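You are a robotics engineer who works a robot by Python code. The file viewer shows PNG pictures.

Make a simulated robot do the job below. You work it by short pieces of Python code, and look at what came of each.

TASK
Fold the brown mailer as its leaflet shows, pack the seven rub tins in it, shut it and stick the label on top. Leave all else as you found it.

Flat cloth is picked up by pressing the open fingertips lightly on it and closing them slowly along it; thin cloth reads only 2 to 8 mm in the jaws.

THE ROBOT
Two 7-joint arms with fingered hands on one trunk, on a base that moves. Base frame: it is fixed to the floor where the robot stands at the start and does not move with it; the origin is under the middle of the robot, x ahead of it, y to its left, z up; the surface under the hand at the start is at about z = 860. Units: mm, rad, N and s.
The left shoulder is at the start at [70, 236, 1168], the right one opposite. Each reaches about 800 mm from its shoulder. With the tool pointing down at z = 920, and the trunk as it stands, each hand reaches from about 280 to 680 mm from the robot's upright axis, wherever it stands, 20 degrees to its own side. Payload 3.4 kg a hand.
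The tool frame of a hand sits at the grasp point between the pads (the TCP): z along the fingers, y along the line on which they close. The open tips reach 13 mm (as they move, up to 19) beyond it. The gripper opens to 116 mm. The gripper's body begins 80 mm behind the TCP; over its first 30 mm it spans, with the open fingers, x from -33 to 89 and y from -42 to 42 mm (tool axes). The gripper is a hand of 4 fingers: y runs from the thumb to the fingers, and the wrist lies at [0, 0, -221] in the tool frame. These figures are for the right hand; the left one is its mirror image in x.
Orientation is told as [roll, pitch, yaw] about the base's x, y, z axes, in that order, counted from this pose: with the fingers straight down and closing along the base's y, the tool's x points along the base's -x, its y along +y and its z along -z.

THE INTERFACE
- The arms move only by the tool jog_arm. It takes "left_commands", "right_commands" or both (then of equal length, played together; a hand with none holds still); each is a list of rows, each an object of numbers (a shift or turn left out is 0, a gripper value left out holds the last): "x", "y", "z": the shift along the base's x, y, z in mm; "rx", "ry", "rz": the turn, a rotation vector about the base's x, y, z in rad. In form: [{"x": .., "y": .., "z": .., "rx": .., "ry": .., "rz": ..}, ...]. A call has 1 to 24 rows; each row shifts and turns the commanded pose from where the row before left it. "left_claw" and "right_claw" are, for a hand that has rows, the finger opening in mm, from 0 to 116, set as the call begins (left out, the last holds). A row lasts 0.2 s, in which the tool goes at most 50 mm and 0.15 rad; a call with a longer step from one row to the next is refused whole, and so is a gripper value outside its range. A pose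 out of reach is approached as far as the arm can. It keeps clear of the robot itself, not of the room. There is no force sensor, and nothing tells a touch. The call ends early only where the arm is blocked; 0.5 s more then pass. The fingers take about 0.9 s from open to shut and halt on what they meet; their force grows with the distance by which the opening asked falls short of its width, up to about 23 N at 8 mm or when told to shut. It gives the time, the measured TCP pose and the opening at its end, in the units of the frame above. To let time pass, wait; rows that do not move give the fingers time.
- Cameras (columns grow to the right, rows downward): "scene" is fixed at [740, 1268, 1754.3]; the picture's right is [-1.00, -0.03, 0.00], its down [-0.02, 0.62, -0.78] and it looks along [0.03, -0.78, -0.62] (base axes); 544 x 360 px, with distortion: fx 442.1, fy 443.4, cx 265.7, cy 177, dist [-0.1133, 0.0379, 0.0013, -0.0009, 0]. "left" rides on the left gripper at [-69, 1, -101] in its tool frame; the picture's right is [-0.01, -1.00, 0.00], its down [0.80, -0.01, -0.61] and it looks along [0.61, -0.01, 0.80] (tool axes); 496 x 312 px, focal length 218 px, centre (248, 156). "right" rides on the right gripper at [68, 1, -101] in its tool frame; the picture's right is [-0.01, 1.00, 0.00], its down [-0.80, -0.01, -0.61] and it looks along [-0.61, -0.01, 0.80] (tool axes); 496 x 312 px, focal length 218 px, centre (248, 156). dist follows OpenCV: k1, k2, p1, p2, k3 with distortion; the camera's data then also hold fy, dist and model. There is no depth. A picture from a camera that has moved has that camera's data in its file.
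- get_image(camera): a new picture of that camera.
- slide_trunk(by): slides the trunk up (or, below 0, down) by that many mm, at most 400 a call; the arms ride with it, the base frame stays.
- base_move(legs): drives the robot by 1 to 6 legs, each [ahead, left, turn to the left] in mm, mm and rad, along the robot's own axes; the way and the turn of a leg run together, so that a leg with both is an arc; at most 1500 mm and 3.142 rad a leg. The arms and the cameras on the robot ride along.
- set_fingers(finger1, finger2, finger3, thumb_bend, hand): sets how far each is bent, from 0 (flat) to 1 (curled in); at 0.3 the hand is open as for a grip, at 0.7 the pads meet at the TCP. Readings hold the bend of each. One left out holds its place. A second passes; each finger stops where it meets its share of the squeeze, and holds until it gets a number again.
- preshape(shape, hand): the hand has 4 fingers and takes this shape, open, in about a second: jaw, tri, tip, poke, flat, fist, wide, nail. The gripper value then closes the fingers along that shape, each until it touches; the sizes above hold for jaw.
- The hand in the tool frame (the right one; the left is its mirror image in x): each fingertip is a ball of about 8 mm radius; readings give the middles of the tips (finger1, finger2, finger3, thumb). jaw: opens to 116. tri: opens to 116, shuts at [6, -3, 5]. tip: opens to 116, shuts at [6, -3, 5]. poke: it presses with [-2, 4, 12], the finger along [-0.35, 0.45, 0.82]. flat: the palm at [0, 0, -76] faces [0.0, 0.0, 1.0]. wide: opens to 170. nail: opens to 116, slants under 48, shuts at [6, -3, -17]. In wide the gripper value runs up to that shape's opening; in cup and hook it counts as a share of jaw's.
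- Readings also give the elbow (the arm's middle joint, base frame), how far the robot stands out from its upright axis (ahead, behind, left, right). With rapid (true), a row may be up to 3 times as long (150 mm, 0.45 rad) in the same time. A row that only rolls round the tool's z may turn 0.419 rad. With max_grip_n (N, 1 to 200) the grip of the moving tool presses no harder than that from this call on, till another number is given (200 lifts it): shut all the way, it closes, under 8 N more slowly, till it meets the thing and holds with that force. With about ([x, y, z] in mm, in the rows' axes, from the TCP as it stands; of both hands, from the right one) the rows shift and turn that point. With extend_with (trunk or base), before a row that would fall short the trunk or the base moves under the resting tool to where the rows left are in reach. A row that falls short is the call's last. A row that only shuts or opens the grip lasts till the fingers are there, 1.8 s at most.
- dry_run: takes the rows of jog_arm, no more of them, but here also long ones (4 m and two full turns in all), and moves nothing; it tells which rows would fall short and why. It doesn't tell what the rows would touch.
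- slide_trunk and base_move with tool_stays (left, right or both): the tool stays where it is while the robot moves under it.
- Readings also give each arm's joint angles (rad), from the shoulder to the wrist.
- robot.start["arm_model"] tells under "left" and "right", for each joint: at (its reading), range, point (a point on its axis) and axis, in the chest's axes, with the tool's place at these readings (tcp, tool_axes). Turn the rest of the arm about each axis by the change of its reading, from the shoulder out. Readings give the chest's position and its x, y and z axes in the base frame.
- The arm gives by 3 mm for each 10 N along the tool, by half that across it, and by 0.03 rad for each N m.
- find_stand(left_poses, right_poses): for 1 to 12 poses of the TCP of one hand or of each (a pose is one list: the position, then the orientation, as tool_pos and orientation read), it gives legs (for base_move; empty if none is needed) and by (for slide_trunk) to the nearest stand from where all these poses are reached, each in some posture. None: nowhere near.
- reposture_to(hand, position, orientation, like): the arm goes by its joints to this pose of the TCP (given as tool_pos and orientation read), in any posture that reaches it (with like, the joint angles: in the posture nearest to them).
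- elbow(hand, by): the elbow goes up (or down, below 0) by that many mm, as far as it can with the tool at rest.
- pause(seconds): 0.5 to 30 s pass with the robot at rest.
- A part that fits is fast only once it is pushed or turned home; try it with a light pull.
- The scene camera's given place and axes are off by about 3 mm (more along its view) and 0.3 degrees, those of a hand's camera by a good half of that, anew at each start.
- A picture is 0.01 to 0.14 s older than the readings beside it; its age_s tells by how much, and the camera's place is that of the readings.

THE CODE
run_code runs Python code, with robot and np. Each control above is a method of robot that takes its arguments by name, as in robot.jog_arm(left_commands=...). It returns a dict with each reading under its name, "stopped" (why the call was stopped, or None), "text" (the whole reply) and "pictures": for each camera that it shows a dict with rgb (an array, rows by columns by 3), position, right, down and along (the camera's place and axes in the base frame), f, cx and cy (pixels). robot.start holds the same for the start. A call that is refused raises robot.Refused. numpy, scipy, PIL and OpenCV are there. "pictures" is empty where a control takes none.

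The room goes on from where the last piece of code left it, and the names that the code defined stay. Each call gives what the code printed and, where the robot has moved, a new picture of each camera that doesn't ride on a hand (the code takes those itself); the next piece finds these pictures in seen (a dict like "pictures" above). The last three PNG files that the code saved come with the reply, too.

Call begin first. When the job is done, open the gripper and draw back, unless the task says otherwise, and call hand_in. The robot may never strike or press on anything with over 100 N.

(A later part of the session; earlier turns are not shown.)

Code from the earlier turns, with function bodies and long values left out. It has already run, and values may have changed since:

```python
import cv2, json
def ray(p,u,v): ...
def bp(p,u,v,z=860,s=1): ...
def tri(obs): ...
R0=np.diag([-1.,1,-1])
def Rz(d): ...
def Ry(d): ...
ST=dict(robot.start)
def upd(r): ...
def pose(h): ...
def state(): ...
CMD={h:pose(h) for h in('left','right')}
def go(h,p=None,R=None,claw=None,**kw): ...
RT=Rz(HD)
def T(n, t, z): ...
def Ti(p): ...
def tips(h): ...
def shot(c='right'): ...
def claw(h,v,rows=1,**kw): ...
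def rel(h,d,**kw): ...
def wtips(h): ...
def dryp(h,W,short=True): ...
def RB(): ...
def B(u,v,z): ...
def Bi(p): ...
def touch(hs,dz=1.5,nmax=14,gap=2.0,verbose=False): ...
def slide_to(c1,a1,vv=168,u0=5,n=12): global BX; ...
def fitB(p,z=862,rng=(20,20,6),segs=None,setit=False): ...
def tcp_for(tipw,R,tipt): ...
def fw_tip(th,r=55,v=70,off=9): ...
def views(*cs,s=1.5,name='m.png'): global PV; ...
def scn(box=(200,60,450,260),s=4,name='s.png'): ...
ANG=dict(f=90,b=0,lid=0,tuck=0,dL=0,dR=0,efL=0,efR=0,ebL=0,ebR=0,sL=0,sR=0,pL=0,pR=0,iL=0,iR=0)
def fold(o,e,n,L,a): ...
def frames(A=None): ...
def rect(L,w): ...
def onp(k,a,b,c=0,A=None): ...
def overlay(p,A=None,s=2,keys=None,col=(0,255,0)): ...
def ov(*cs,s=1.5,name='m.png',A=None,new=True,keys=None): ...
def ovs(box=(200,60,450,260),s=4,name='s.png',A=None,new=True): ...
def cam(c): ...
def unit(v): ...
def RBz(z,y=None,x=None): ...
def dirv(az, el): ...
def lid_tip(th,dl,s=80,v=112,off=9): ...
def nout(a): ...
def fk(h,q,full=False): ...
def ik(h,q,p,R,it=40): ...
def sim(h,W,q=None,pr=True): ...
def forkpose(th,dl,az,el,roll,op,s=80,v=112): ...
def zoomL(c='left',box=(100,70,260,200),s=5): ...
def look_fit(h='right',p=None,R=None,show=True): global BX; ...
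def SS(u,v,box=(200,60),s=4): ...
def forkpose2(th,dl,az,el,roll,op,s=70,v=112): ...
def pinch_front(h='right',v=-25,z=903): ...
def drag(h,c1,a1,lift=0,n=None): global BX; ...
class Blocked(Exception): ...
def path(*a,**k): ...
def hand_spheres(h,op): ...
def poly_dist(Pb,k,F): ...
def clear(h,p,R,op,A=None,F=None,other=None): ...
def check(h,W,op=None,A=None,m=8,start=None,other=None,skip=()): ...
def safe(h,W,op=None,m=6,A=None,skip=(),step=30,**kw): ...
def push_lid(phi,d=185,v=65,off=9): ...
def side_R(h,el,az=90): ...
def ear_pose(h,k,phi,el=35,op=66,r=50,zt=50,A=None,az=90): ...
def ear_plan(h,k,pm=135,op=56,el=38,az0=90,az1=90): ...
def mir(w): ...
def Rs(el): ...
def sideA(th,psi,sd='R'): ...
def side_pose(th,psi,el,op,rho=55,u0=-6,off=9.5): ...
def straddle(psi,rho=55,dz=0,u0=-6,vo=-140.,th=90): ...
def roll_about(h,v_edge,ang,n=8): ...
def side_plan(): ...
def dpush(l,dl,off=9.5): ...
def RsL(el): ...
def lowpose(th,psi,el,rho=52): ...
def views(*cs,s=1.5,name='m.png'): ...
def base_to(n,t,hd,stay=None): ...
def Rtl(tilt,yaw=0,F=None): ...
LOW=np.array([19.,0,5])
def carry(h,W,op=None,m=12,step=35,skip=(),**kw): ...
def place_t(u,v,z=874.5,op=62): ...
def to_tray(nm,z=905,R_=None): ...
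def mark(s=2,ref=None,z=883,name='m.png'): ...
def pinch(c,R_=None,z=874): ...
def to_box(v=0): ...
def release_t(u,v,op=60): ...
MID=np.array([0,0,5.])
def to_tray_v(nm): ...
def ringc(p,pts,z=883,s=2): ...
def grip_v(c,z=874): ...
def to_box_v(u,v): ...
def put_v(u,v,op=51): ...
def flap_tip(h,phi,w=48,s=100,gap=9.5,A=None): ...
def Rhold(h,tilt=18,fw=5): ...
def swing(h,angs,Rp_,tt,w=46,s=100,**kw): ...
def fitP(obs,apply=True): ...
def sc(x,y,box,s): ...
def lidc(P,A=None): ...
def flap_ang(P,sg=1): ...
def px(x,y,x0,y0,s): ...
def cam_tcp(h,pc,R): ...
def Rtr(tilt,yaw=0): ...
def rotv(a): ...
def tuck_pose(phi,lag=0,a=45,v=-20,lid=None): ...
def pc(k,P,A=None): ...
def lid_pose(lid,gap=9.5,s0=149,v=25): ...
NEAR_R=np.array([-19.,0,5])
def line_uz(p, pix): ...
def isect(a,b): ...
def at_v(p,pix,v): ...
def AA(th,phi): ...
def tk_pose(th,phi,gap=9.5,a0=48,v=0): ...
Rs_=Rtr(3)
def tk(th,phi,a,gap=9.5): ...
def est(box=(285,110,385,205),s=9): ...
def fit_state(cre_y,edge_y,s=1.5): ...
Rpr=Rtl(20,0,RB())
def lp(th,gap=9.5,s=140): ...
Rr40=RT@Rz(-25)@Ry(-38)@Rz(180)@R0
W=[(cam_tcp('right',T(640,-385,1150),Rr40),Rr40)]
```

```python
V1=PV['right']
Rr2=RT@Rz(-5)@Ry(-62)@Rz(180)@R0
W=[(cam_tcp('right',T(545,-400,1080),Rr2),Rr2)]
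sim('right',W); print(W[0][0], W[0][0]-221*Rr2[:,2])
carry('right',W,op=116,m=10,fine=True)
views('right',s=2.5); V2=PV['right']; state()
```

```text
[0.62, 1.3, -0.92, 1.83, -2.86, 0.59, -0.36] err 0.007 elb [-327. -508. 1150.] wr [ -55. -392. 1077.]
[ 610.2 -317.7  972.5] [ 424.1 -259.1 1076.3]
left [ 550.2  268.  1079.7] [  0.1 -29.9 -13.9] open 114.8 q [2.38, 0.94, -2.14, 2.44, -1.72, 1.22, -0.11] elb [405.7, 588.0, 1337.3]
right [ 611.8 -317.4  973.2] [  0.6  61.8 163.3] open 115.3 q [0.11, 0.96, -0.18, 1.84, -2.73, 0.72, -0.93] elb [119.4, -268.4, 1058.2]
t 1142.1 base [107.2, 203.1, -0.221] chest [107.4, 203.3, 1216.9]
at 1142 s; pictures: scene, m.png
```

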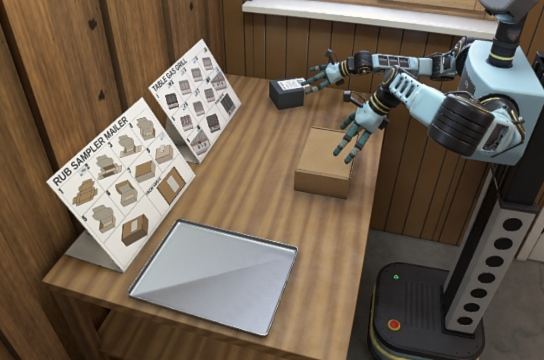

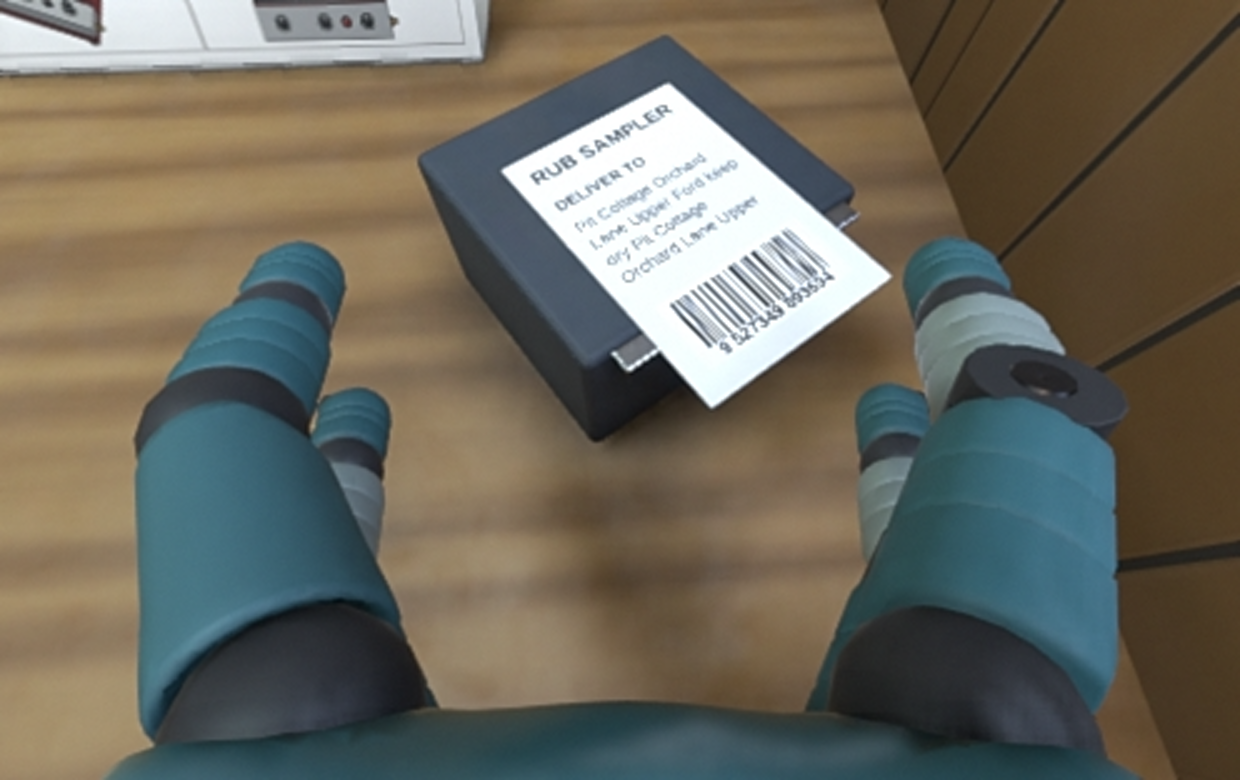

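```python
pts=dict(topL=((523,273),(502,170)),topR=((630,110),(670,83)),botL=((768,432),(712,407)),botR=((875,270),(891,276)),
 lipL=((699,422),(628,371)),lipR=((837,213),(859,215)),blkFL=((668,430),(590,365)),blkBL=((441,281),(418,160)),blkBR=((604,36),(666,36)),blkFR=((828,186),(855,193)))
LP={}
for k,(a,b) in pts.items():
    X,e=tri([(V1,*px(*a,0,0,2.5)),(V2,*px(*b,0,0,2.5))]); LP[k]=X; print(k,X.round(1),Ti(X).round(1),e)
ax=(LP['topL']+LP['topR']-LP['botL']-LP['botR'])/2; print('len',np.linalg.norm(ax),'w',np.linalg.norm(LP['topL']-LP['topR']),np.linalg.norm(LP['botL']-LP['botR']),'dir T',np.degrees(np.arctan2(*(ax@RT)[[1,0]])))
print('overhang',(LP['lipL']-LP['botL'])@unit(ax),(LP['lipR']-LP['botR'])@unit(ax),(LP['blkFL']-LP['botL'])@unit(ax))
for q in [(880,5),(960,235),(1170,775)]: X=bp(V2,*q,860,2.5); print('table edge',X.round(),Ti(X).round())
X,e=tri([(V1,*px(915,92,0,0,2.5)),(V2,*px(910,80,0,0,2.5))]); print(X,e)
print('blk base',Ti(bp(V2,597,441,860,2.5)))
```

```text
topL [ 716.8 -304.9  935.7] [ 703.4 -368.4  935.7] [0.1, 0.1]
topR [ 742.3 -378.   935.3] [ 744.1 -434.2  935.3] [0.1, 0.1]
botL [ 608.2 -343.   935.5] [ 605.6 -429.1  935.5] [0.0, 0.0]
botR [ 633.1 -414.8  936. ] [ 645.5 -493.8  936. ] [0.3, 0.3]
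lipL [ 627.5 -324.   933.3] [ 620.4 -406.3  933.3] [0.2, 0.2]
lipR [ 659.9 -417.7  934.7] [ 672.2 -490.8  934.7] [0.0, 0.0]
blkFL [ 632.6 -312.9  934.3] [ 622.9 -394.4  934.3] [0.5, 0.5]
blkBL [ 735.7 -276.5  931.7] [ 715.7 -336.6  931.7] [0.1, 0.1]
blkBR [ 773.3 -388.1  933.1] [ 776.6 -437.4  933.1] [0.4, 0.4]
blkFR [ 670.6 -422.5  932.9] [ 683.8 -493.2  932.9] [0.1, 0.1]
len 115.15453915246025 w 77.37543183804469 75.97616246281594 dir T 31.46383589273971
overhang 24.535403596553568 24.36851265745004 32.86893449184042
table edge [ 867. -575.  860.] [ 908. -599.  860.]
table edge [ 685. -521.  860.] [ 719. -586.  860.]
table edge [ 463. -462.  860.] [ 490. -577.  860.]
[ 676.2 -434.6  972.8] [6.6, 6.6]
blk base [ 624.8 -393.9  860. ]
at 1142 s; pictures: none, as the robot has not moved
```

```python
scn(box=(220,0,480,130),s=5,name='s.png')
Rq=RT@Rz(0)@Ry(-75)@R0
W=[(T(560,300,1080),Rtl(40,0)),(cam_tcp('left',T(690,380,1120),Rq),Rq)]
sim('left',W); print(dryp('left',W))
```

```text
[2.25, 1.2, -2.23, 2.0, -1.91, 0.97, -0.65] err 0.000 elb [-309.  467. 1279.] wr [ -60.  295. 1250.]
[1.13, 0.82, -1.24, 1.05, -2.86, 0.23, -0.49] err 0.001 elb [-222.  403. 1137.] wr [  77.  377. 1085.]
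every row is in reach
at 1142 s; pictures: scene, s.png
```

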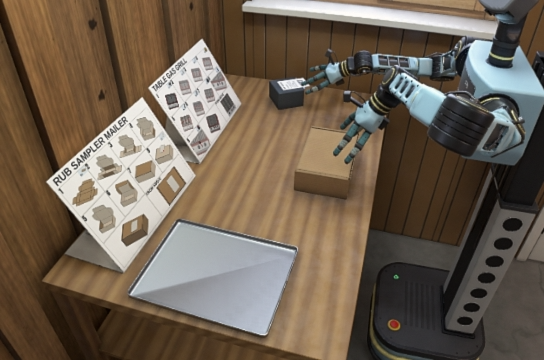

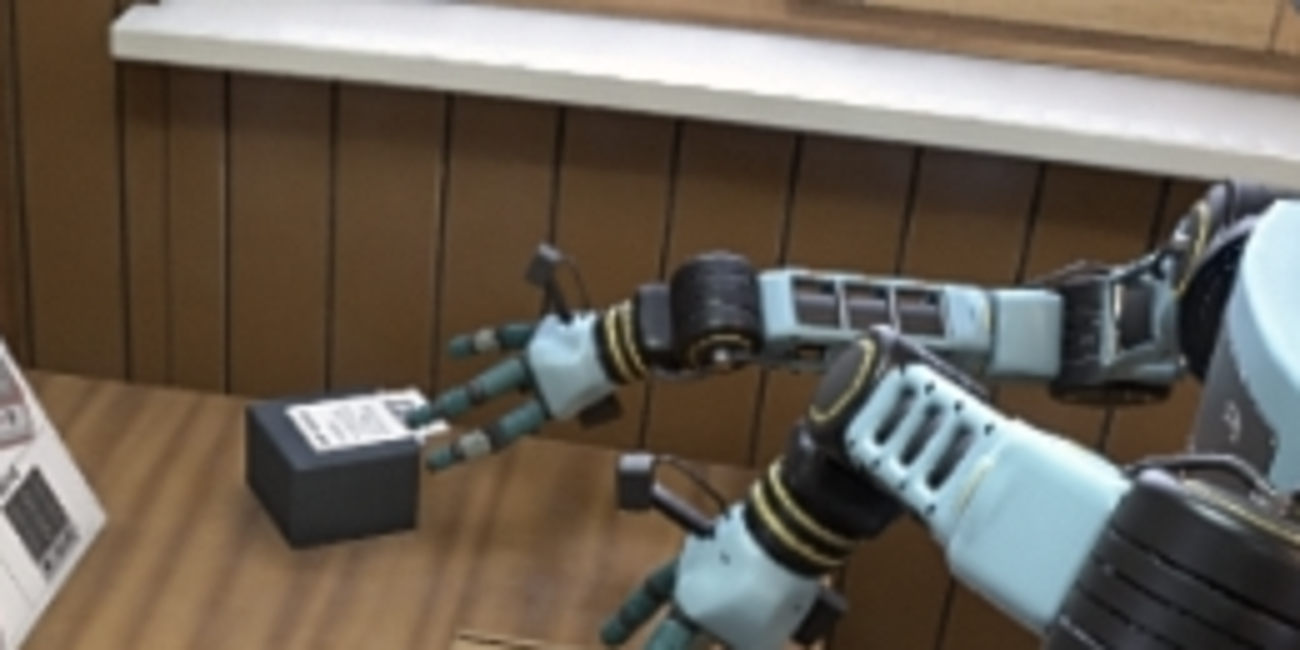

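```python
def bear(p,q,s=2.5):
    o,d=ray(p,*px(*q,0,0,s)); return Ti(o)[:2],unit((d@RT)[:2])
g1=[(960,45),(1100,140),(1150,318),(1180,480)]; g2=[(930,40),(1000,85),(1120,140),(1170,330),(1180,565)]
for t in [-590,-610,-640,-680,-720]:
    f=lambda p,g:[round(float(o[0]+d[0]*(t-o[1])/d[1])) for o,d in [bear(p,q) for q in g]]
    Sn=cam('scene')
    print(t,f(V1,g1),f(V2,g2),[round(float(at_v(Sn,px(x,y,220,0,5),t)[0]+470)) for x,y in [(225,200),(333,200),(445,200),(557,200),(673,200),(793,200)]])
for t in [-560,-600,-640]: print('sill',t,at_v(Sn,px(673,118,220,0,5),t).round(),at_v(Sn,px(673,85,220,0,5),t).round())
Rq=Rtl(66,0)
W=[(T(560,300,1080),Rtl(40,0)),(cam_tcp('left',T(720,400,1130),Rq),Rq)]
carry('left',W,op=116,m=10,fine=True)
views('left',s=2.5)
```

```text
-590 [722, 654, 581, 505] [826, 761, 694, 625, 553] [846, 752, 656, 563, 469, 374]
-610 [730, 655, 575, 492] [856, 783, 709, 633, 554] [852, 756, 659, 565, 470, 374]
-640 [742, 657, 566, 472] [899, 817, 732, 646, 555] [860, 763, 664, 569, 472, 374]
-680 [757, 659, 554, 445] [957, 862, 762, 662, 556] [871, 772, 671, 573, 474, 374]
-720 [773, 661, 542, 418] [1016, 906, 793, 678, 558] [882, 781, 678, 578, 477, 375]
sill -560 [   4. -560. 1158.] [   7. -560. 1184.]
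sill -600 [   7. -600. 1145.] [  10. -600. 1171.]
sill -640 [  10. -640. 1131.] [  13. -640. 1158.]
at 1148 s; pictures: scene, m.png
```

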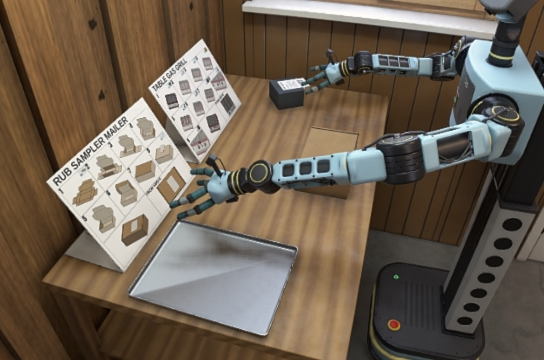

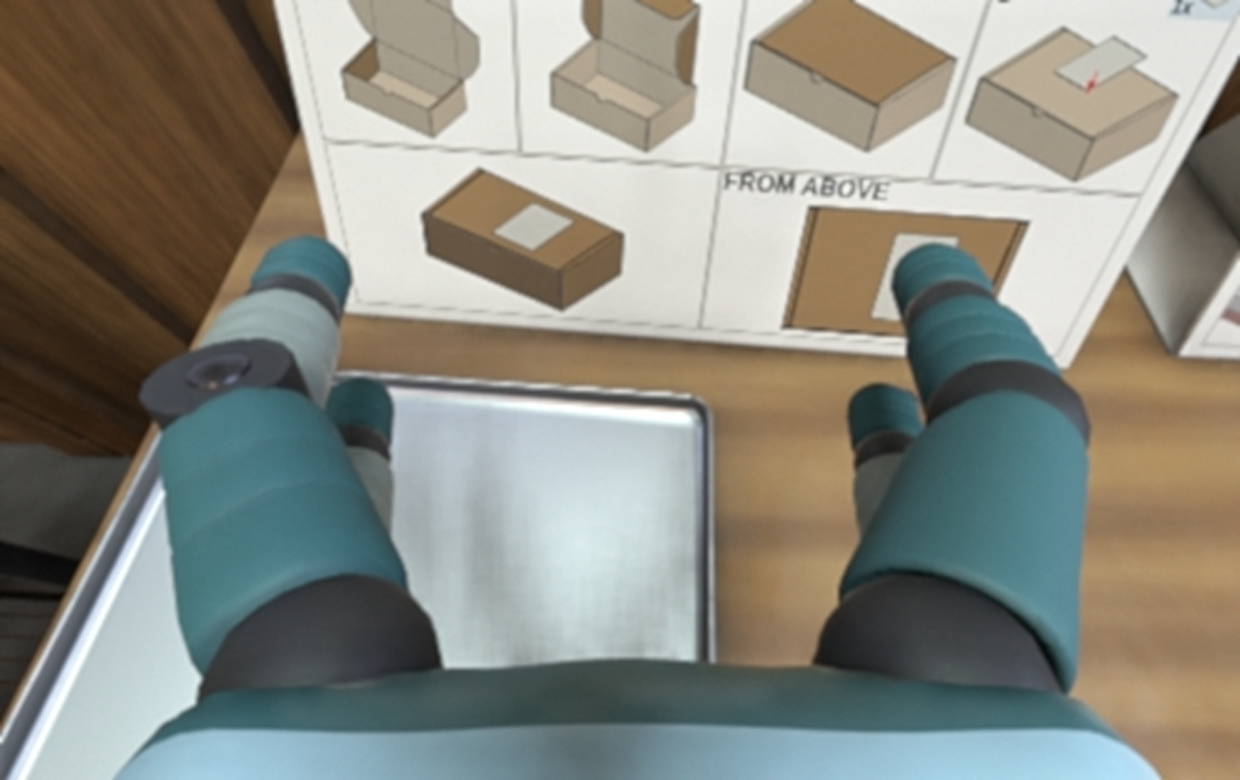

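```python
Rq=Rtl(70,0)
carry('left',[(cam_tcp('left',T(765,235,1075),Rq),Rq)],op=116,m=10,fine=True)
views('left',s=2.5); VL=PV['left']
```

```text
at 1152 s; pictures: scene, m.png
```

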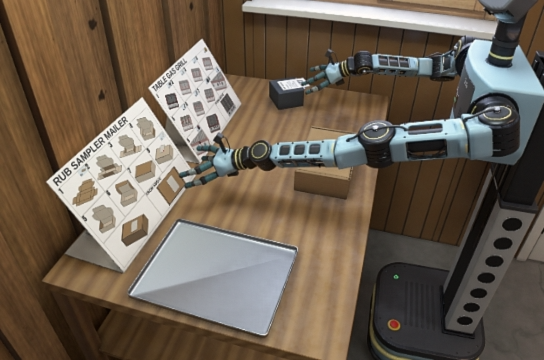

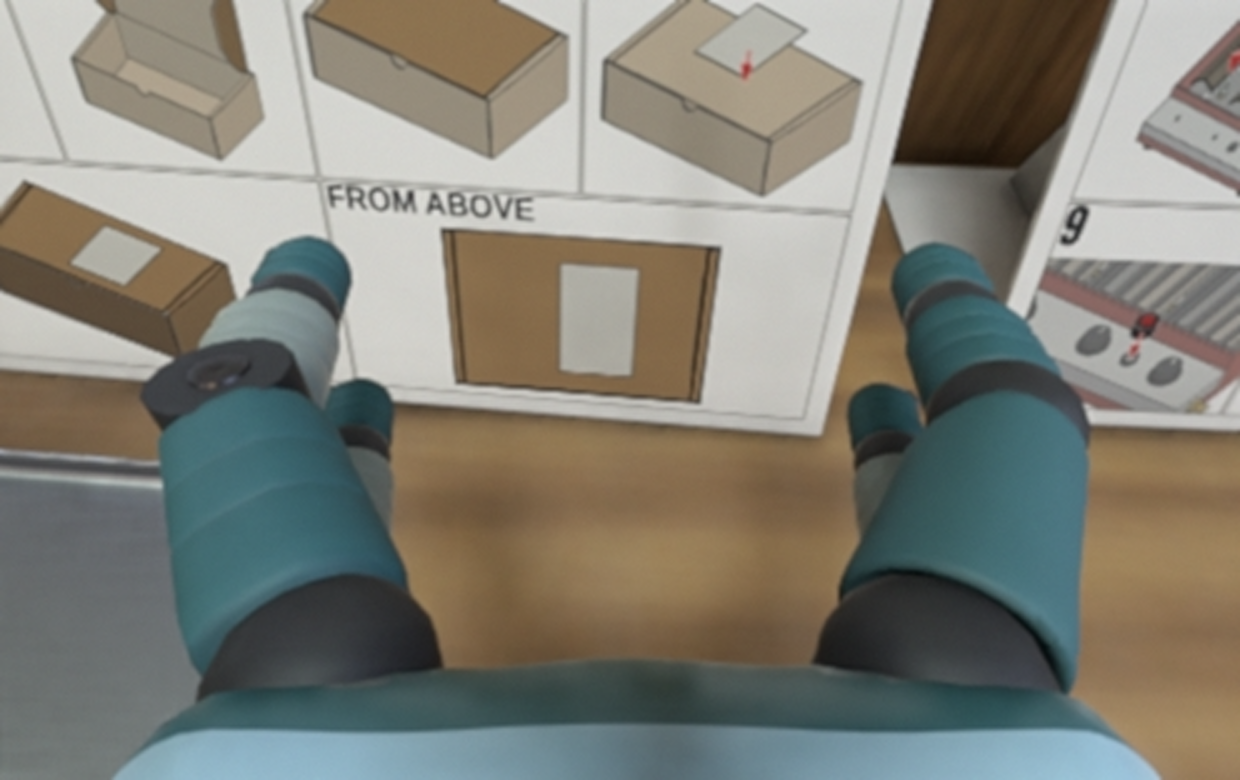

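```python
H=cv2.getPerspectiveTransform(np.float32([(442,229),(720,247),(700,402),(456,382)]),np.float32([(83.5,132),(83.5,-132),(-83.5,-132),(-83.5,132)]))
q=cv2.perspectiveTransform(np.float32([[(560,263),(638,268),(633,376),(560,372)]]),H)[0]; print(q.round(1),q.mean(0))
carry('left',[(T(640,290,1060),Rtl(55,0)),(T(480,300,1080),Rtl(25,0))],op=116,m=10)
LA=unit(np.r_[ax[:2],0]); LC=(LP['botL']+LP['botR'])/2; LC[2]=935.4
def Rlab(az,el):   # az in T, el below horizontal; jaw in the vertical plane, camera on the left
    a,e=np.radians(az),np.radians(el); z=RT@np.array([np.cos(a)*np.cos(e),np.sin(a)*np.cos(e),-np.sin(e)]); x=RT@np.array([-np.sin(a),np.cos(a),0])
    return np.column_stack([x,np.cross(z,x),z])
for az,el in [(31.5,25),(20,25),(20,35),(12,30)]:
    Rg=Rlab(az,el); P=tcp_for(LC+LA*12,Rg,MID)
    W=[(T(520,-420,1060),RT@Rz(40)@Ry(-45)@Rz(180)@R0),(P-Rg[:,2]*70,Rg),(P,Rg)]
    print(az,el,dryp('right',W)); sim('right',W)
```

```text
[[ 57.8  17.9]
 [ 58.1 -57.4]
 [-58.8 -59.5]
 [-61.   17.7]] [ -1.  -20.3]
left err [ 1.4  2.7 -2.1] 0.005
31.5 25 right hand would fall short: row 2, 3, 4 (row 2: joint 7 at its end (1 is at the shoulder); short by 10.0 mm and 0.122 rad; another posture of the arm reaches the last pose; with extend_with the robot looks for a place from which the rows are in reach)
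[0.3, 1.54, -0.3, 1.63, -1.07, 0.97, -2.37] err 0.000 elb [-365. -524. 1215.] wr [ -60. -526. 1217.]
[0.28, 0.74, 0.32, 1.17, -1.57, 1.17, -3.0] err 1.324 elb [-317. -441. 1042.] wr [ -55. -594. 1064.]
[0.47, 0.68, 0.1, 0.98, -1.57, 1.04, -3.0] err 1.394 elb [-276. -424. 1049.] wr [  -3. -559. 1035.]
20 25 right hand would fall short: row 2, 3 (row 2: joint 7 at its end (1 is at the shoulder); short by 58.0 mm and 0.681 rad; another posture of the arm reaches the last pose; with extend_with the robot looks for a place from which the rows are in reach)
[0.3, 1.54, -0.3, 1.63, -1.07, 0.97, -2.37] err 0.000 elb [-365. -524. 1215.] wr [ -60. -526. 1217.]
[-0.0, 0.84, 0.25, 1.48, -1.57, 0.79, -3.0] err 1.000 elb [-369. -460. 1047.] wr [ -77. -546. 1064.]
[0.29, 0.8, -0.05, 1.24, -1.57, 0.7, -3.0] err 1.064 elb [-315. -445. 1048.] wr [ -20. -521. 1035.]
20 35 right hand would fall short: row 2, 3 (row 2: joint 7 at its end (1 is at the shoulder); short by 50.0 mm and 0.628 rad; another posture of the arm reaches the last pose; with extend_with the robot looks for a place from which the rows are in reach)
[0.3, 1.54, -0.3, 1.63, -1.07, 0.97, -2.37] err 0.000 elb [-365. -524. 1215.] wr [ -60. -526. 1217.]
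[0.1, 1.09, 0.0, 1.48, -1.57, 0.78, -3.0] err 0.756 elb [-355. -494. 1101.] wr [ -53. -537. 1107.]
[0.46, 0.99, -0.39, 1.24, -1.57, 0.69, -3.0] err 0.825 elb [-302. -473. 1093.] wr [  -1. -515. 1068.]
12 30 right hand would fall short: row 2, 3 (row 2: joint 7 at its end (1 is at the shoulder); short by 34.0 mm and 0.401 rad; another posture of the arm reaches the last pose; with extend_with the robot looks for a place from which the rows are in reach)
[0.3, 1.54, -0.3, 1.63, -1.07, 0.97, -2.37] err 0.000 elb [-365. -524. 1215.] wr [ -60. -526. 1217.]
[-0.02, 1.4, -0.26, 1.65, -1.57, 0.27, -3.0] err 0.378 elb [-369. -520. 1169.] wr [ -77. -505. 1085.]
[0.61, 1.19, -0.86, 1.38, -1.57, 0.28, -3.0] err 0.458 elb [-312. -497. 1135.] wr [ -19. -490. 1050.]
at 1156 s; pictures: scene
```

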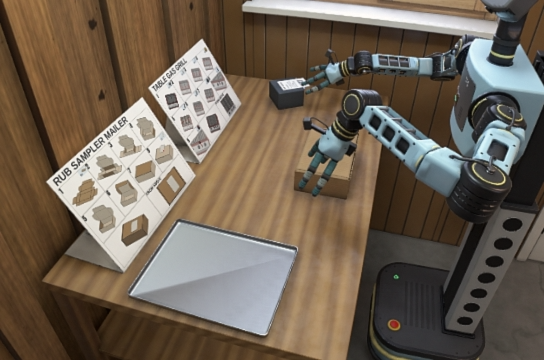

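```python
def Rlab(az,el,F=None):   # camera on the right
    F=RT if F is None else F
    a,e=np.radians(az),np.radians(el); z=F@np.array([np.cos(a)*np.cos(e),np.sin(a)*np.cos(e),-np.sin(e)]); x=-F@np.array([-np.sin(a),np.cos(a),0])
    return np.column_stack([x,np.cross(z,x),z])
for az,el in [(31.5,25),(31.5,35),(22,30)]:
    Rg=Rlab(az,el); P=tcp_for(LC+LA*12,Rg,MID)
    Rpl=Rlab(az-31.5,45,RB())
    W=[(T(520,-400,1030),RT@Rz(-45)@Ry(-35)@Rz(180)@R0),(P-Rg[:,2]*70,Rg),(P,Rg),(P+[0,0,80],Rg),(B(-45,-20,1030),Rpl),(B(-45,-20,950),Rpl)]
    print(az,el,dryp('right',W)); sim('right',W)
```

```text
31.5 25 every row is in reach
[0.52, 0.76, -0.26, 1.95, -2.78, 1.89, -0.53] err 0.000 elb [-272. -433. 1062.] wr [ -34. -315. 1211.]
[0.67, 0.3, 0.96, 1.12, -2.39, 1.63, -1.41] err 0.000 elb [-228. -353. 1035.] wr [ -52. -600. 1061.]
[0.76, 0.29, 0.89, 0.89, -2.44, 1.44, -1.48] err 0.000 elb [-209. -347. 1051.] wr [   2. -566. 1031.]
[0.8, 0.28, 0.82, 1.09, -2.45, 1.57, -1.29] err 0.000 elb [-200. -343. 1060.] wr [   2. -566. 1111.]
[0.96, 0.3, -1.27, 2.22, -2.86, 1.98, 1.4] err 0.001 elb [-174. -303. 1077.] wr [-202.  -20. 1187.]
[1.06, 0.38, -1.58, 2.14, -2.86, 1.77, 1.65] err 0.001 elb [-169. -323. 1095.] wr [-202.  -20. 1107.]
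31.5 35 every row is in reach
[0.52, 0.76, -0.26, 1.95, -2.78, 1.89, -0.53] err 0.000 elb [-272. -433. 1062.] wr [ -34. -315. 1211.]
[0.69, 0.34, 0.81, 1.17, -2.49, 1.66, -1.27] err 0.000 elb [-223. -359. 1043.] wr [ -30. -586. 1105.]
[0.77, 0.31, 0.74, 0.93, -2.52, 1.45, -1.33] err 0.000 elb [-207. -351. 1055.] wr [  18. -555. 1065.]
[0.83, 0.33, 0.68, 1.09, -2.53, 1.6, -1.17] err 0.000 elb [-197. -354. 1069.] wr [  18. -555. 1145.]
[0.96, 0.3, -1.27, 2.22, -2.86, 1.99, 1.4] err 0.001 elb [-174. -303. 1077.] wr [-202.  -20. 1187.]
[1.06, 0.38, -1.58, 2.14, -2.86, 1.77, 1.65] err 0.001 elb [-169. -323. 1095.] wr [-202.  -20. 1107.]
22 30 every row is in reach
[0.52, 0.76, -0.26, 1.95, -2.78, 1.89, -0.53] err 0.000 elb [-272. -433. 1062.] wr [ -34. -315. 1211.]
[0.56, 0.19, 0.87, 1.41, -2.46, 1.55, -1.17] err 0.000 elb [-243. -323. 1010.] wr [ -62. -556. 1084.]
[0.65, 0.19, 0.8, 1.15, -2.5, 1.35, -1.24] err 0.000 elb [-224. -321. 1025.] wr [  -6. -532. 1049.]
[0.71, 0.22, 0.73, 1.3, -2.53, 1.48, -1.06] err 0.000 elb [-212. -327. 1038.] wr [  -6. -532. 1129.]
[1.26, 0.26, -1.48, 2.14, -2.6, 2.01, 1.78] err 0.001 elb [-141. -290. 1143.] wr [-199.    6. 1187.]
[1.18, 0.28, -1.67, 2.06, -2.74, 1.86, 1.87] err 0.000 elb [-150. -295. 1118.] wr [-199.    6. 1107.]
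at 1156 s; pictures: scene
```

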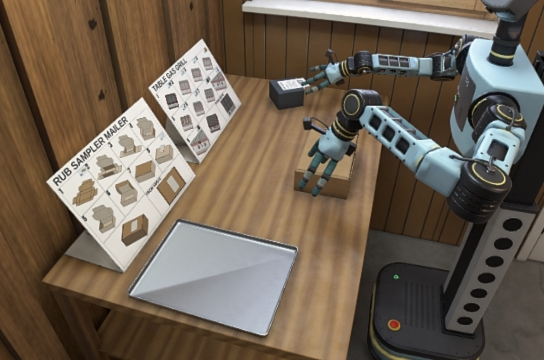

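```python
Rg=Rlab(23,18); PG=tcp_for(LC+LA*12.5,Rg,MID)
W=[(T(520,-400,1030),RT@Rz(-45)@Ry(-40)@Rz(180)@R0),(T(545,-440,990),Rlab(10,30)),(PG-Rg[:,2]*55,Rg)]
sim('right',W+[(PG,Rg)])
claw('right',40,rows=3)
nm,C,r=hand_spheres('right',40); Pw=Ti(PG-Rg[:,2]*55)+C@(RT.T@Rg).T; print('min t',(Pw[:,1]-r).min(),'min z at grasp',((PG+C@Rg.T)[:,2]-r).min())
carry('right',W,op=40,m=8,step=25,fine=True)
views('right',s=2.5); state(); scn(box=(250,40,400,130),s=7)
```

```text
[0.48, 0.77, -0.28, 2.0, -2.86, 1.85, -0.51] err 0.000 elb [-281. -435. 1057.] wr [ -45. -304. 1200.]
[0.36, -0.0, 0.79, 1.85, -2.56, 1.47, -0.88] err 0.000 elb [-286. -269.  974.] wr [-105. -479. 1101.]
[0.59, 0.14, 1.03, 1.27, -2.33, 1.49, -1.41] err 0.000 elb [-239. -312. 1010.] wr [ -69. -565. 1022.]
[0.67, 0.15, 0.98, 1.07, -2.37, 1.34, -1.47] err 0.000 elb [-221. -314. 1025.] wr [ -22. -543. 1005.]
min t -615.3377284308118 min z at grasp 885.9972049456471
left [ 645.8  397.1 1079.1] [  0.1 -24.9 -12.3] open 114.8 q [1.78, 1.36, -1.6, 2.13, -1.75, 1.39, -0.77] elb [366.0, 656.5, 1238.3]
right [ 574.7 -386.3  952.6] [-72.    0.3 100.5] open 40.6 q [0.11, 0.71, 0.3, 1.29, -1.42, 0.88, -1.2] elb [130.5, -229.9, 1024.8]
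t 1163.3 base [107.3, 203.1, -0.221] chest [108.4, 202.9, 1221.0]
at 1163 s; pictures: scene, m.png, s.png
```

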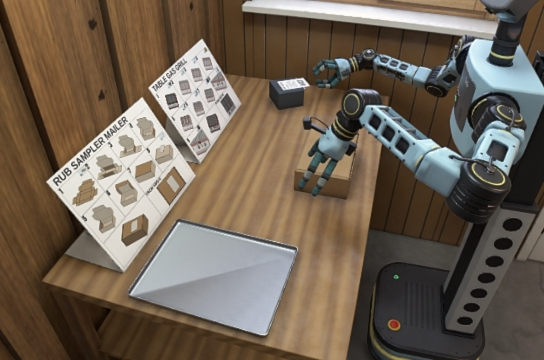

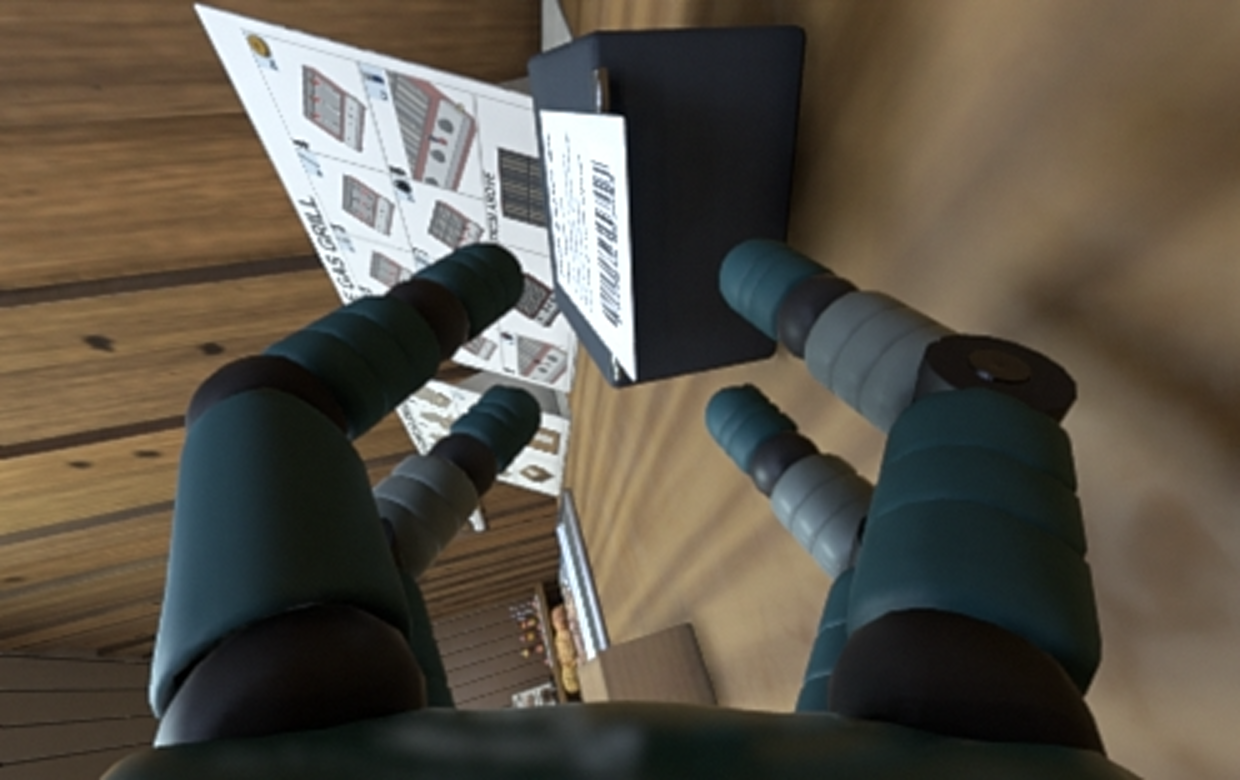

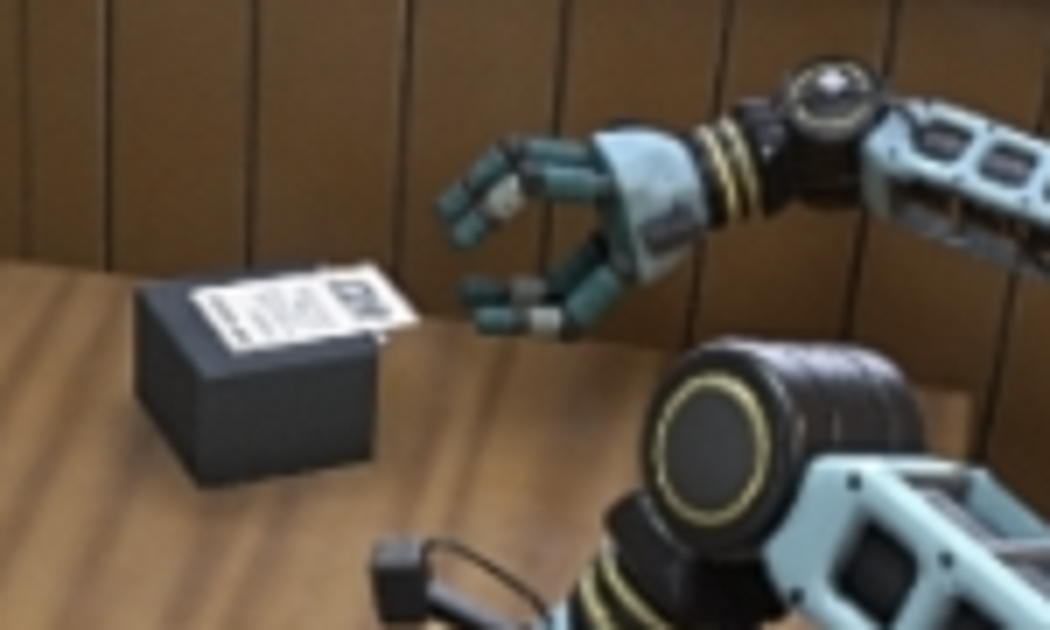

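```python
V3=PV['right']
for k,q in dict(botR=(625,117),botL=(635,380),topR=(540,111)).items():
    X,e=tri([(V1,*px(*pts[k][0],0,0,2.5)),(V3,*px(*q,0,0,2.5))]); print(k,(X-LP[k]).round(1),e)
LS=np.cross([0,0,1.],LA)
def labc(P): d=P-LC; return np.array([d@LA,d@LS,d[2]])
go('right',PG-Rg[:,2]*15,Rg,step=10,fine=True)
go('right',PG,Rg,step=5,fine=True)
print([labc(w).round(1) for w in wtips('right')])
views('right',s=2.5); scn(box=(250,40,400,130),s=7)
```

```text
botR [-0.2 -0.3 -0.4] [0.2, 0.2]
botL [-0.1  0.2  0.3] [0.2, 0.2]
topR [-0.8  0.9  1.4] [0.3, 0.3]
[array([  0.6, -18. , -27.4]), array([  5.9,  20.5, -26.6]), array([24.2, 18.1, 27. ]), array([ 17.8, -20.3,  26.6])]
at 1168 s; pictures: scene, m.png, s.png
```

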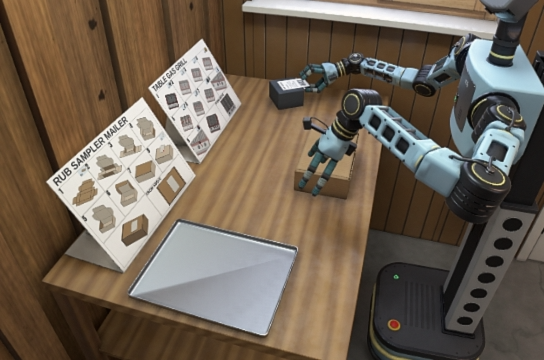

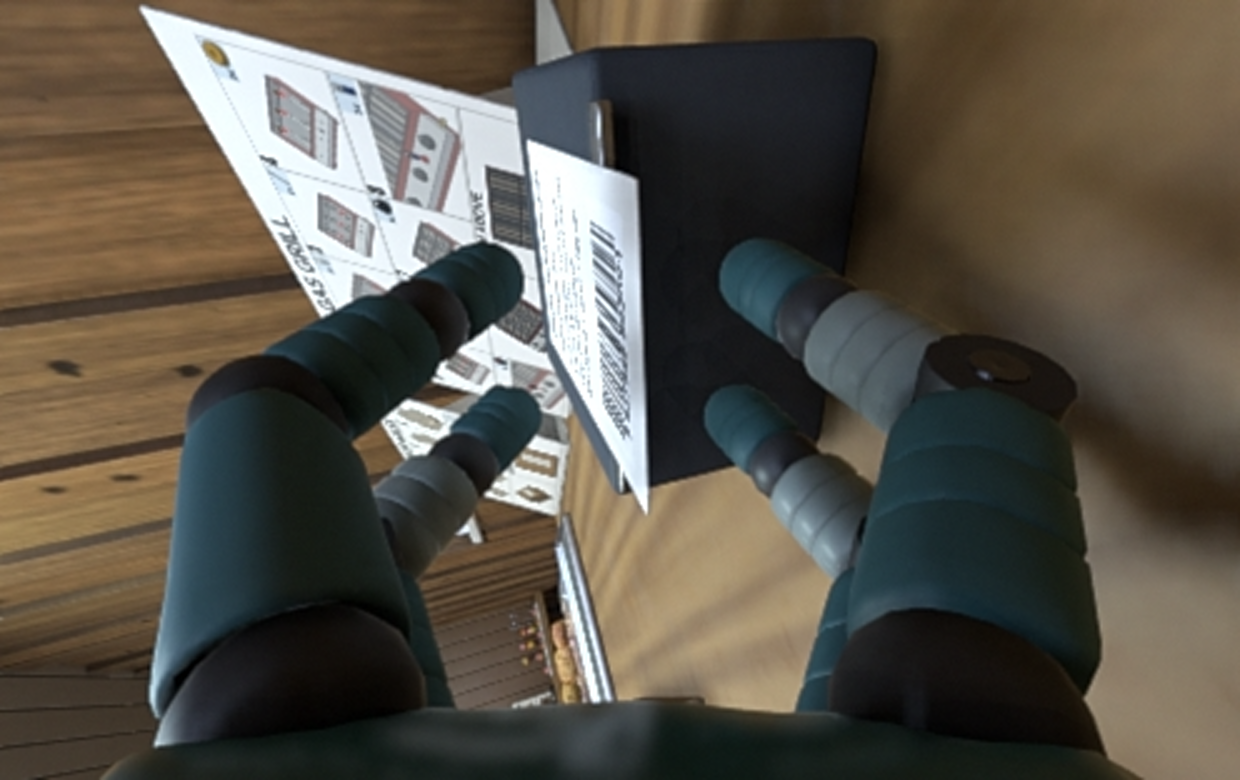

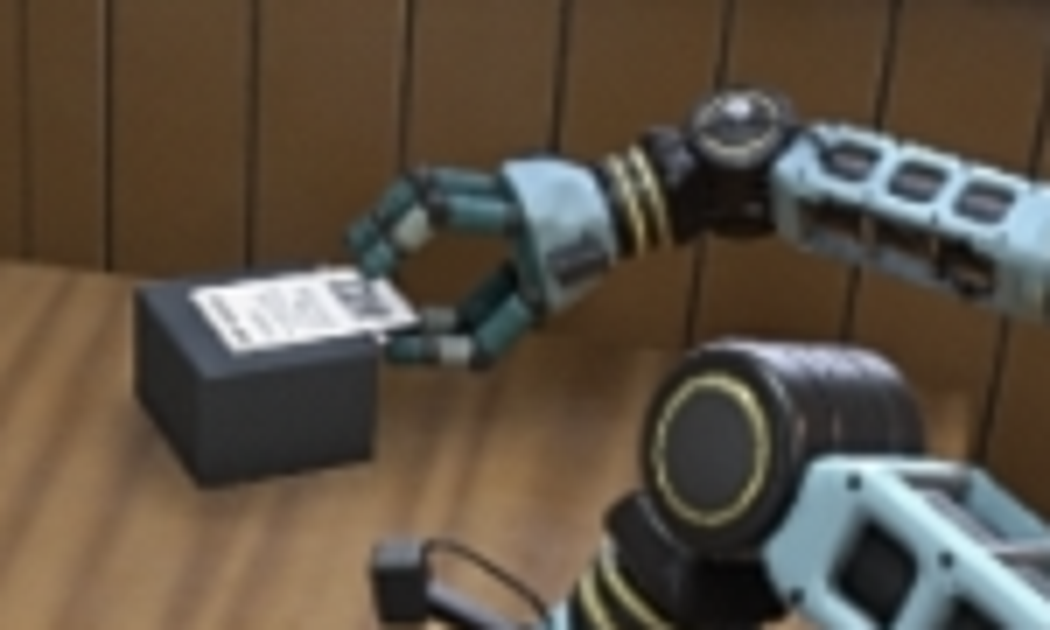

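```python
PG=PG+LA*2.5
go('right',PG,Rg,step=5,fine=True)
claw('right',14,rows=3)
print([labc(w).round(1) for w in wtips('right')])
views('right',s=1.5,name='a.png')
claw('right',0,rows=2)
print(ST['right_opening'],[labc(w).round(1) for w in wtips('right')])
views('right',s=2.5); scn(box=(250,40,400,130),s=7)
```

```text
[array([  8.1, -18.3, -13.4]), array([ 12.3,  19.3, -13. ]), array([21.5, 17.8, 14. ]), array([ 16.4, -19.5,  14.7])]
0.1 [array([ 10.4, -18.8,  -5.2]), array([15.3, 18.6, -4.7]), array([17.3, 18.5,  5.2]), array([ 11.9, -19.2,   5.2])]
at 1172 s; pictures: scene, a.png, m.png, s.png
```

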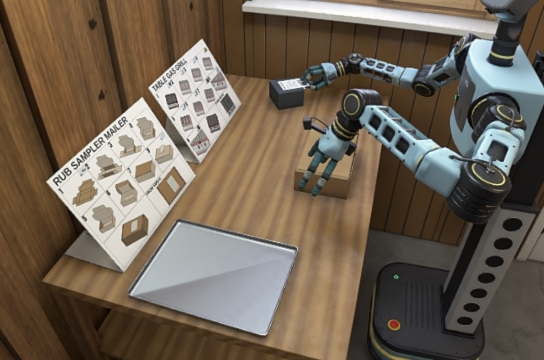

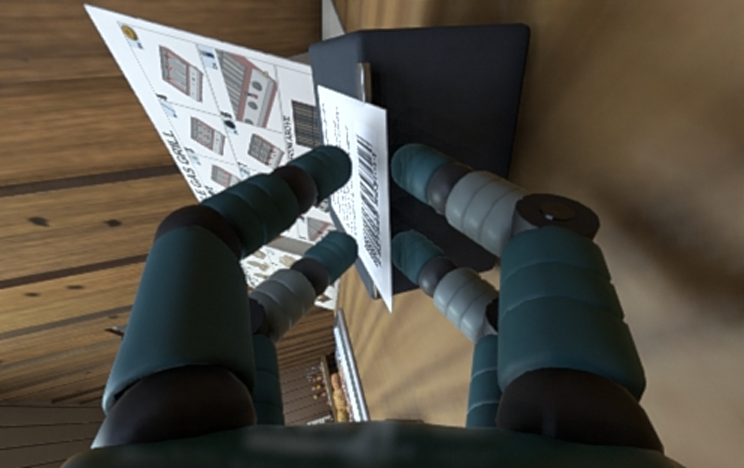

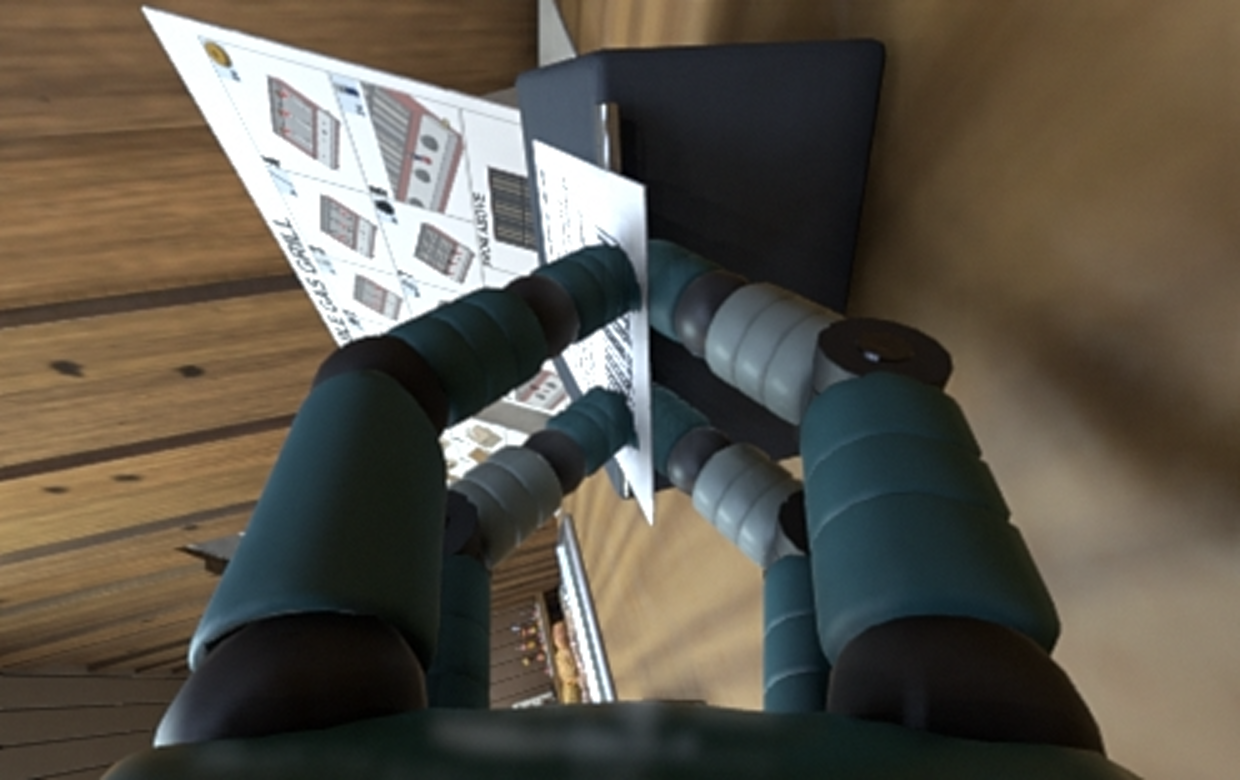

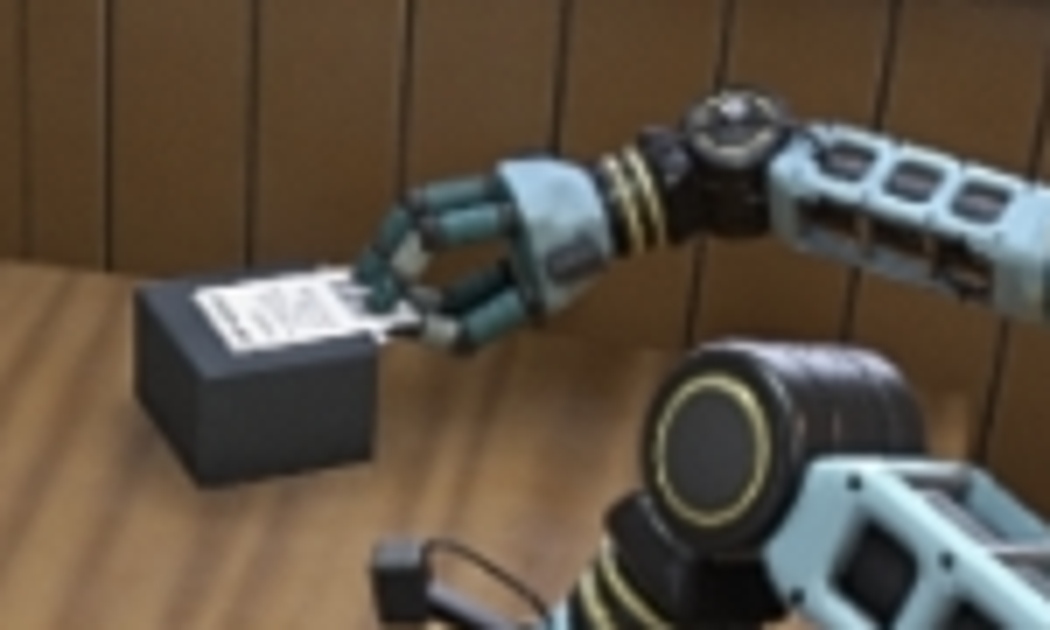

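```python
path(Rr=[(PG+[0,0,12],Rg)],step=3)
print(pose('right')[0]-CMD['right'][0],[labc(w).round(1) for w in wtips('right')])
views('right',s=2.5); scn(box=(250,40,400,130),s=7)
```

```text
[-0.5 -2.2 -0.7] [array([  8.8, -20.5,   5.6]), array([13.6, 16.9,  5.9]), array([15.6, 16.8, 15.8]), array([ 10.2, -20.9,  15.9])]
at 1173 s; pictures: scene, m.png, s.png
```

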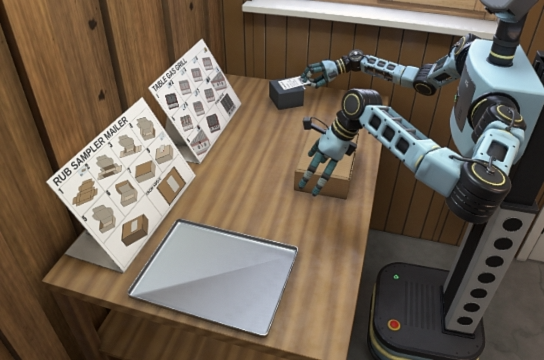

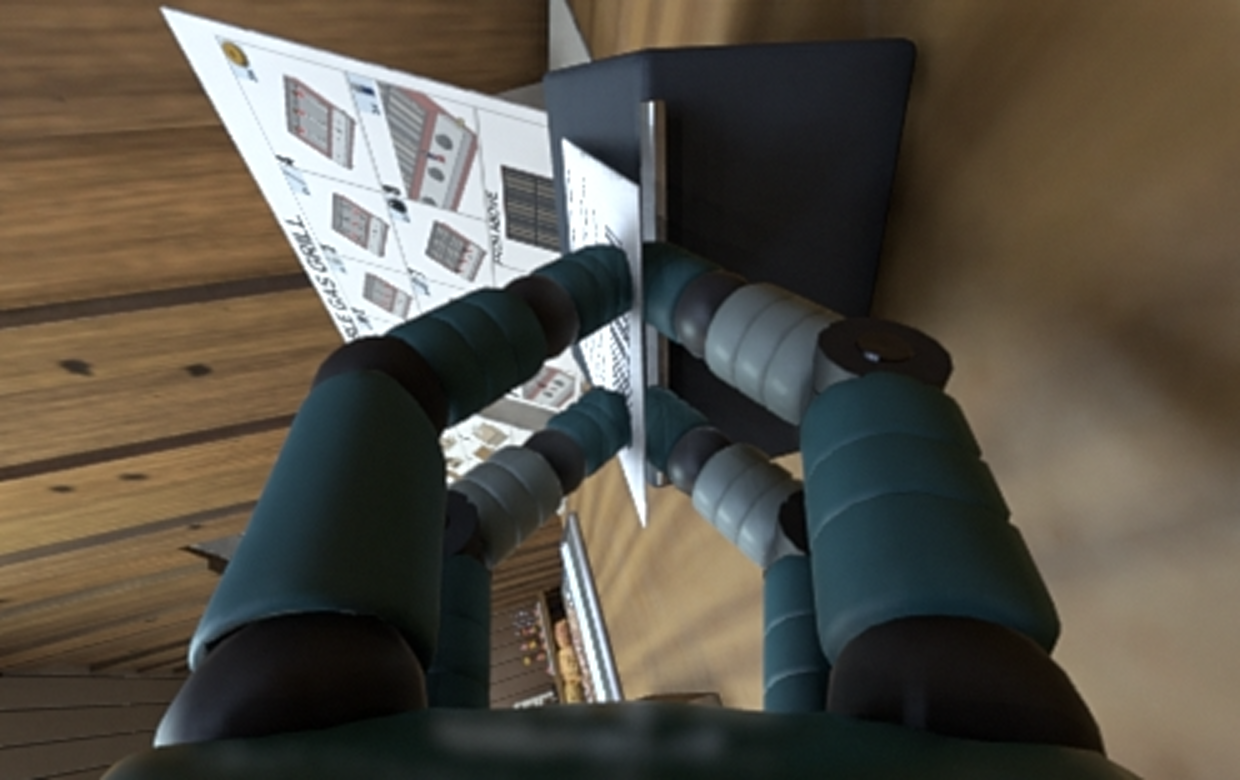

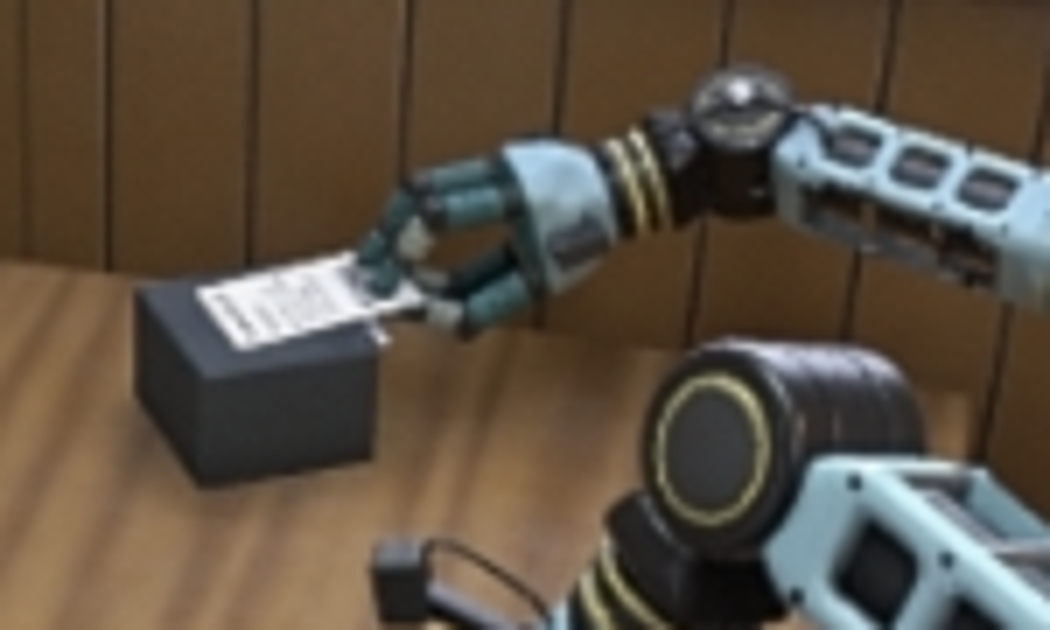

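```python
path(Rr=[(PG+[0,0,55],Rg)],step=6)
print(ST['right_opening'],tips('right'))
views('right',s=2.5); scn(box=(250,40,400,130),s=7)
```

```text
right err [0.4 3.3 2.3] 0.007
0.1 [[ 19.1   6.1   4.7]
 [-19.1   5.2   3. ]
 [-18.8  -4.1   2.7]
 [ 19.3  -4.2   2.9]]
at 1175 s; pictures: scene, m.png, s.png
```

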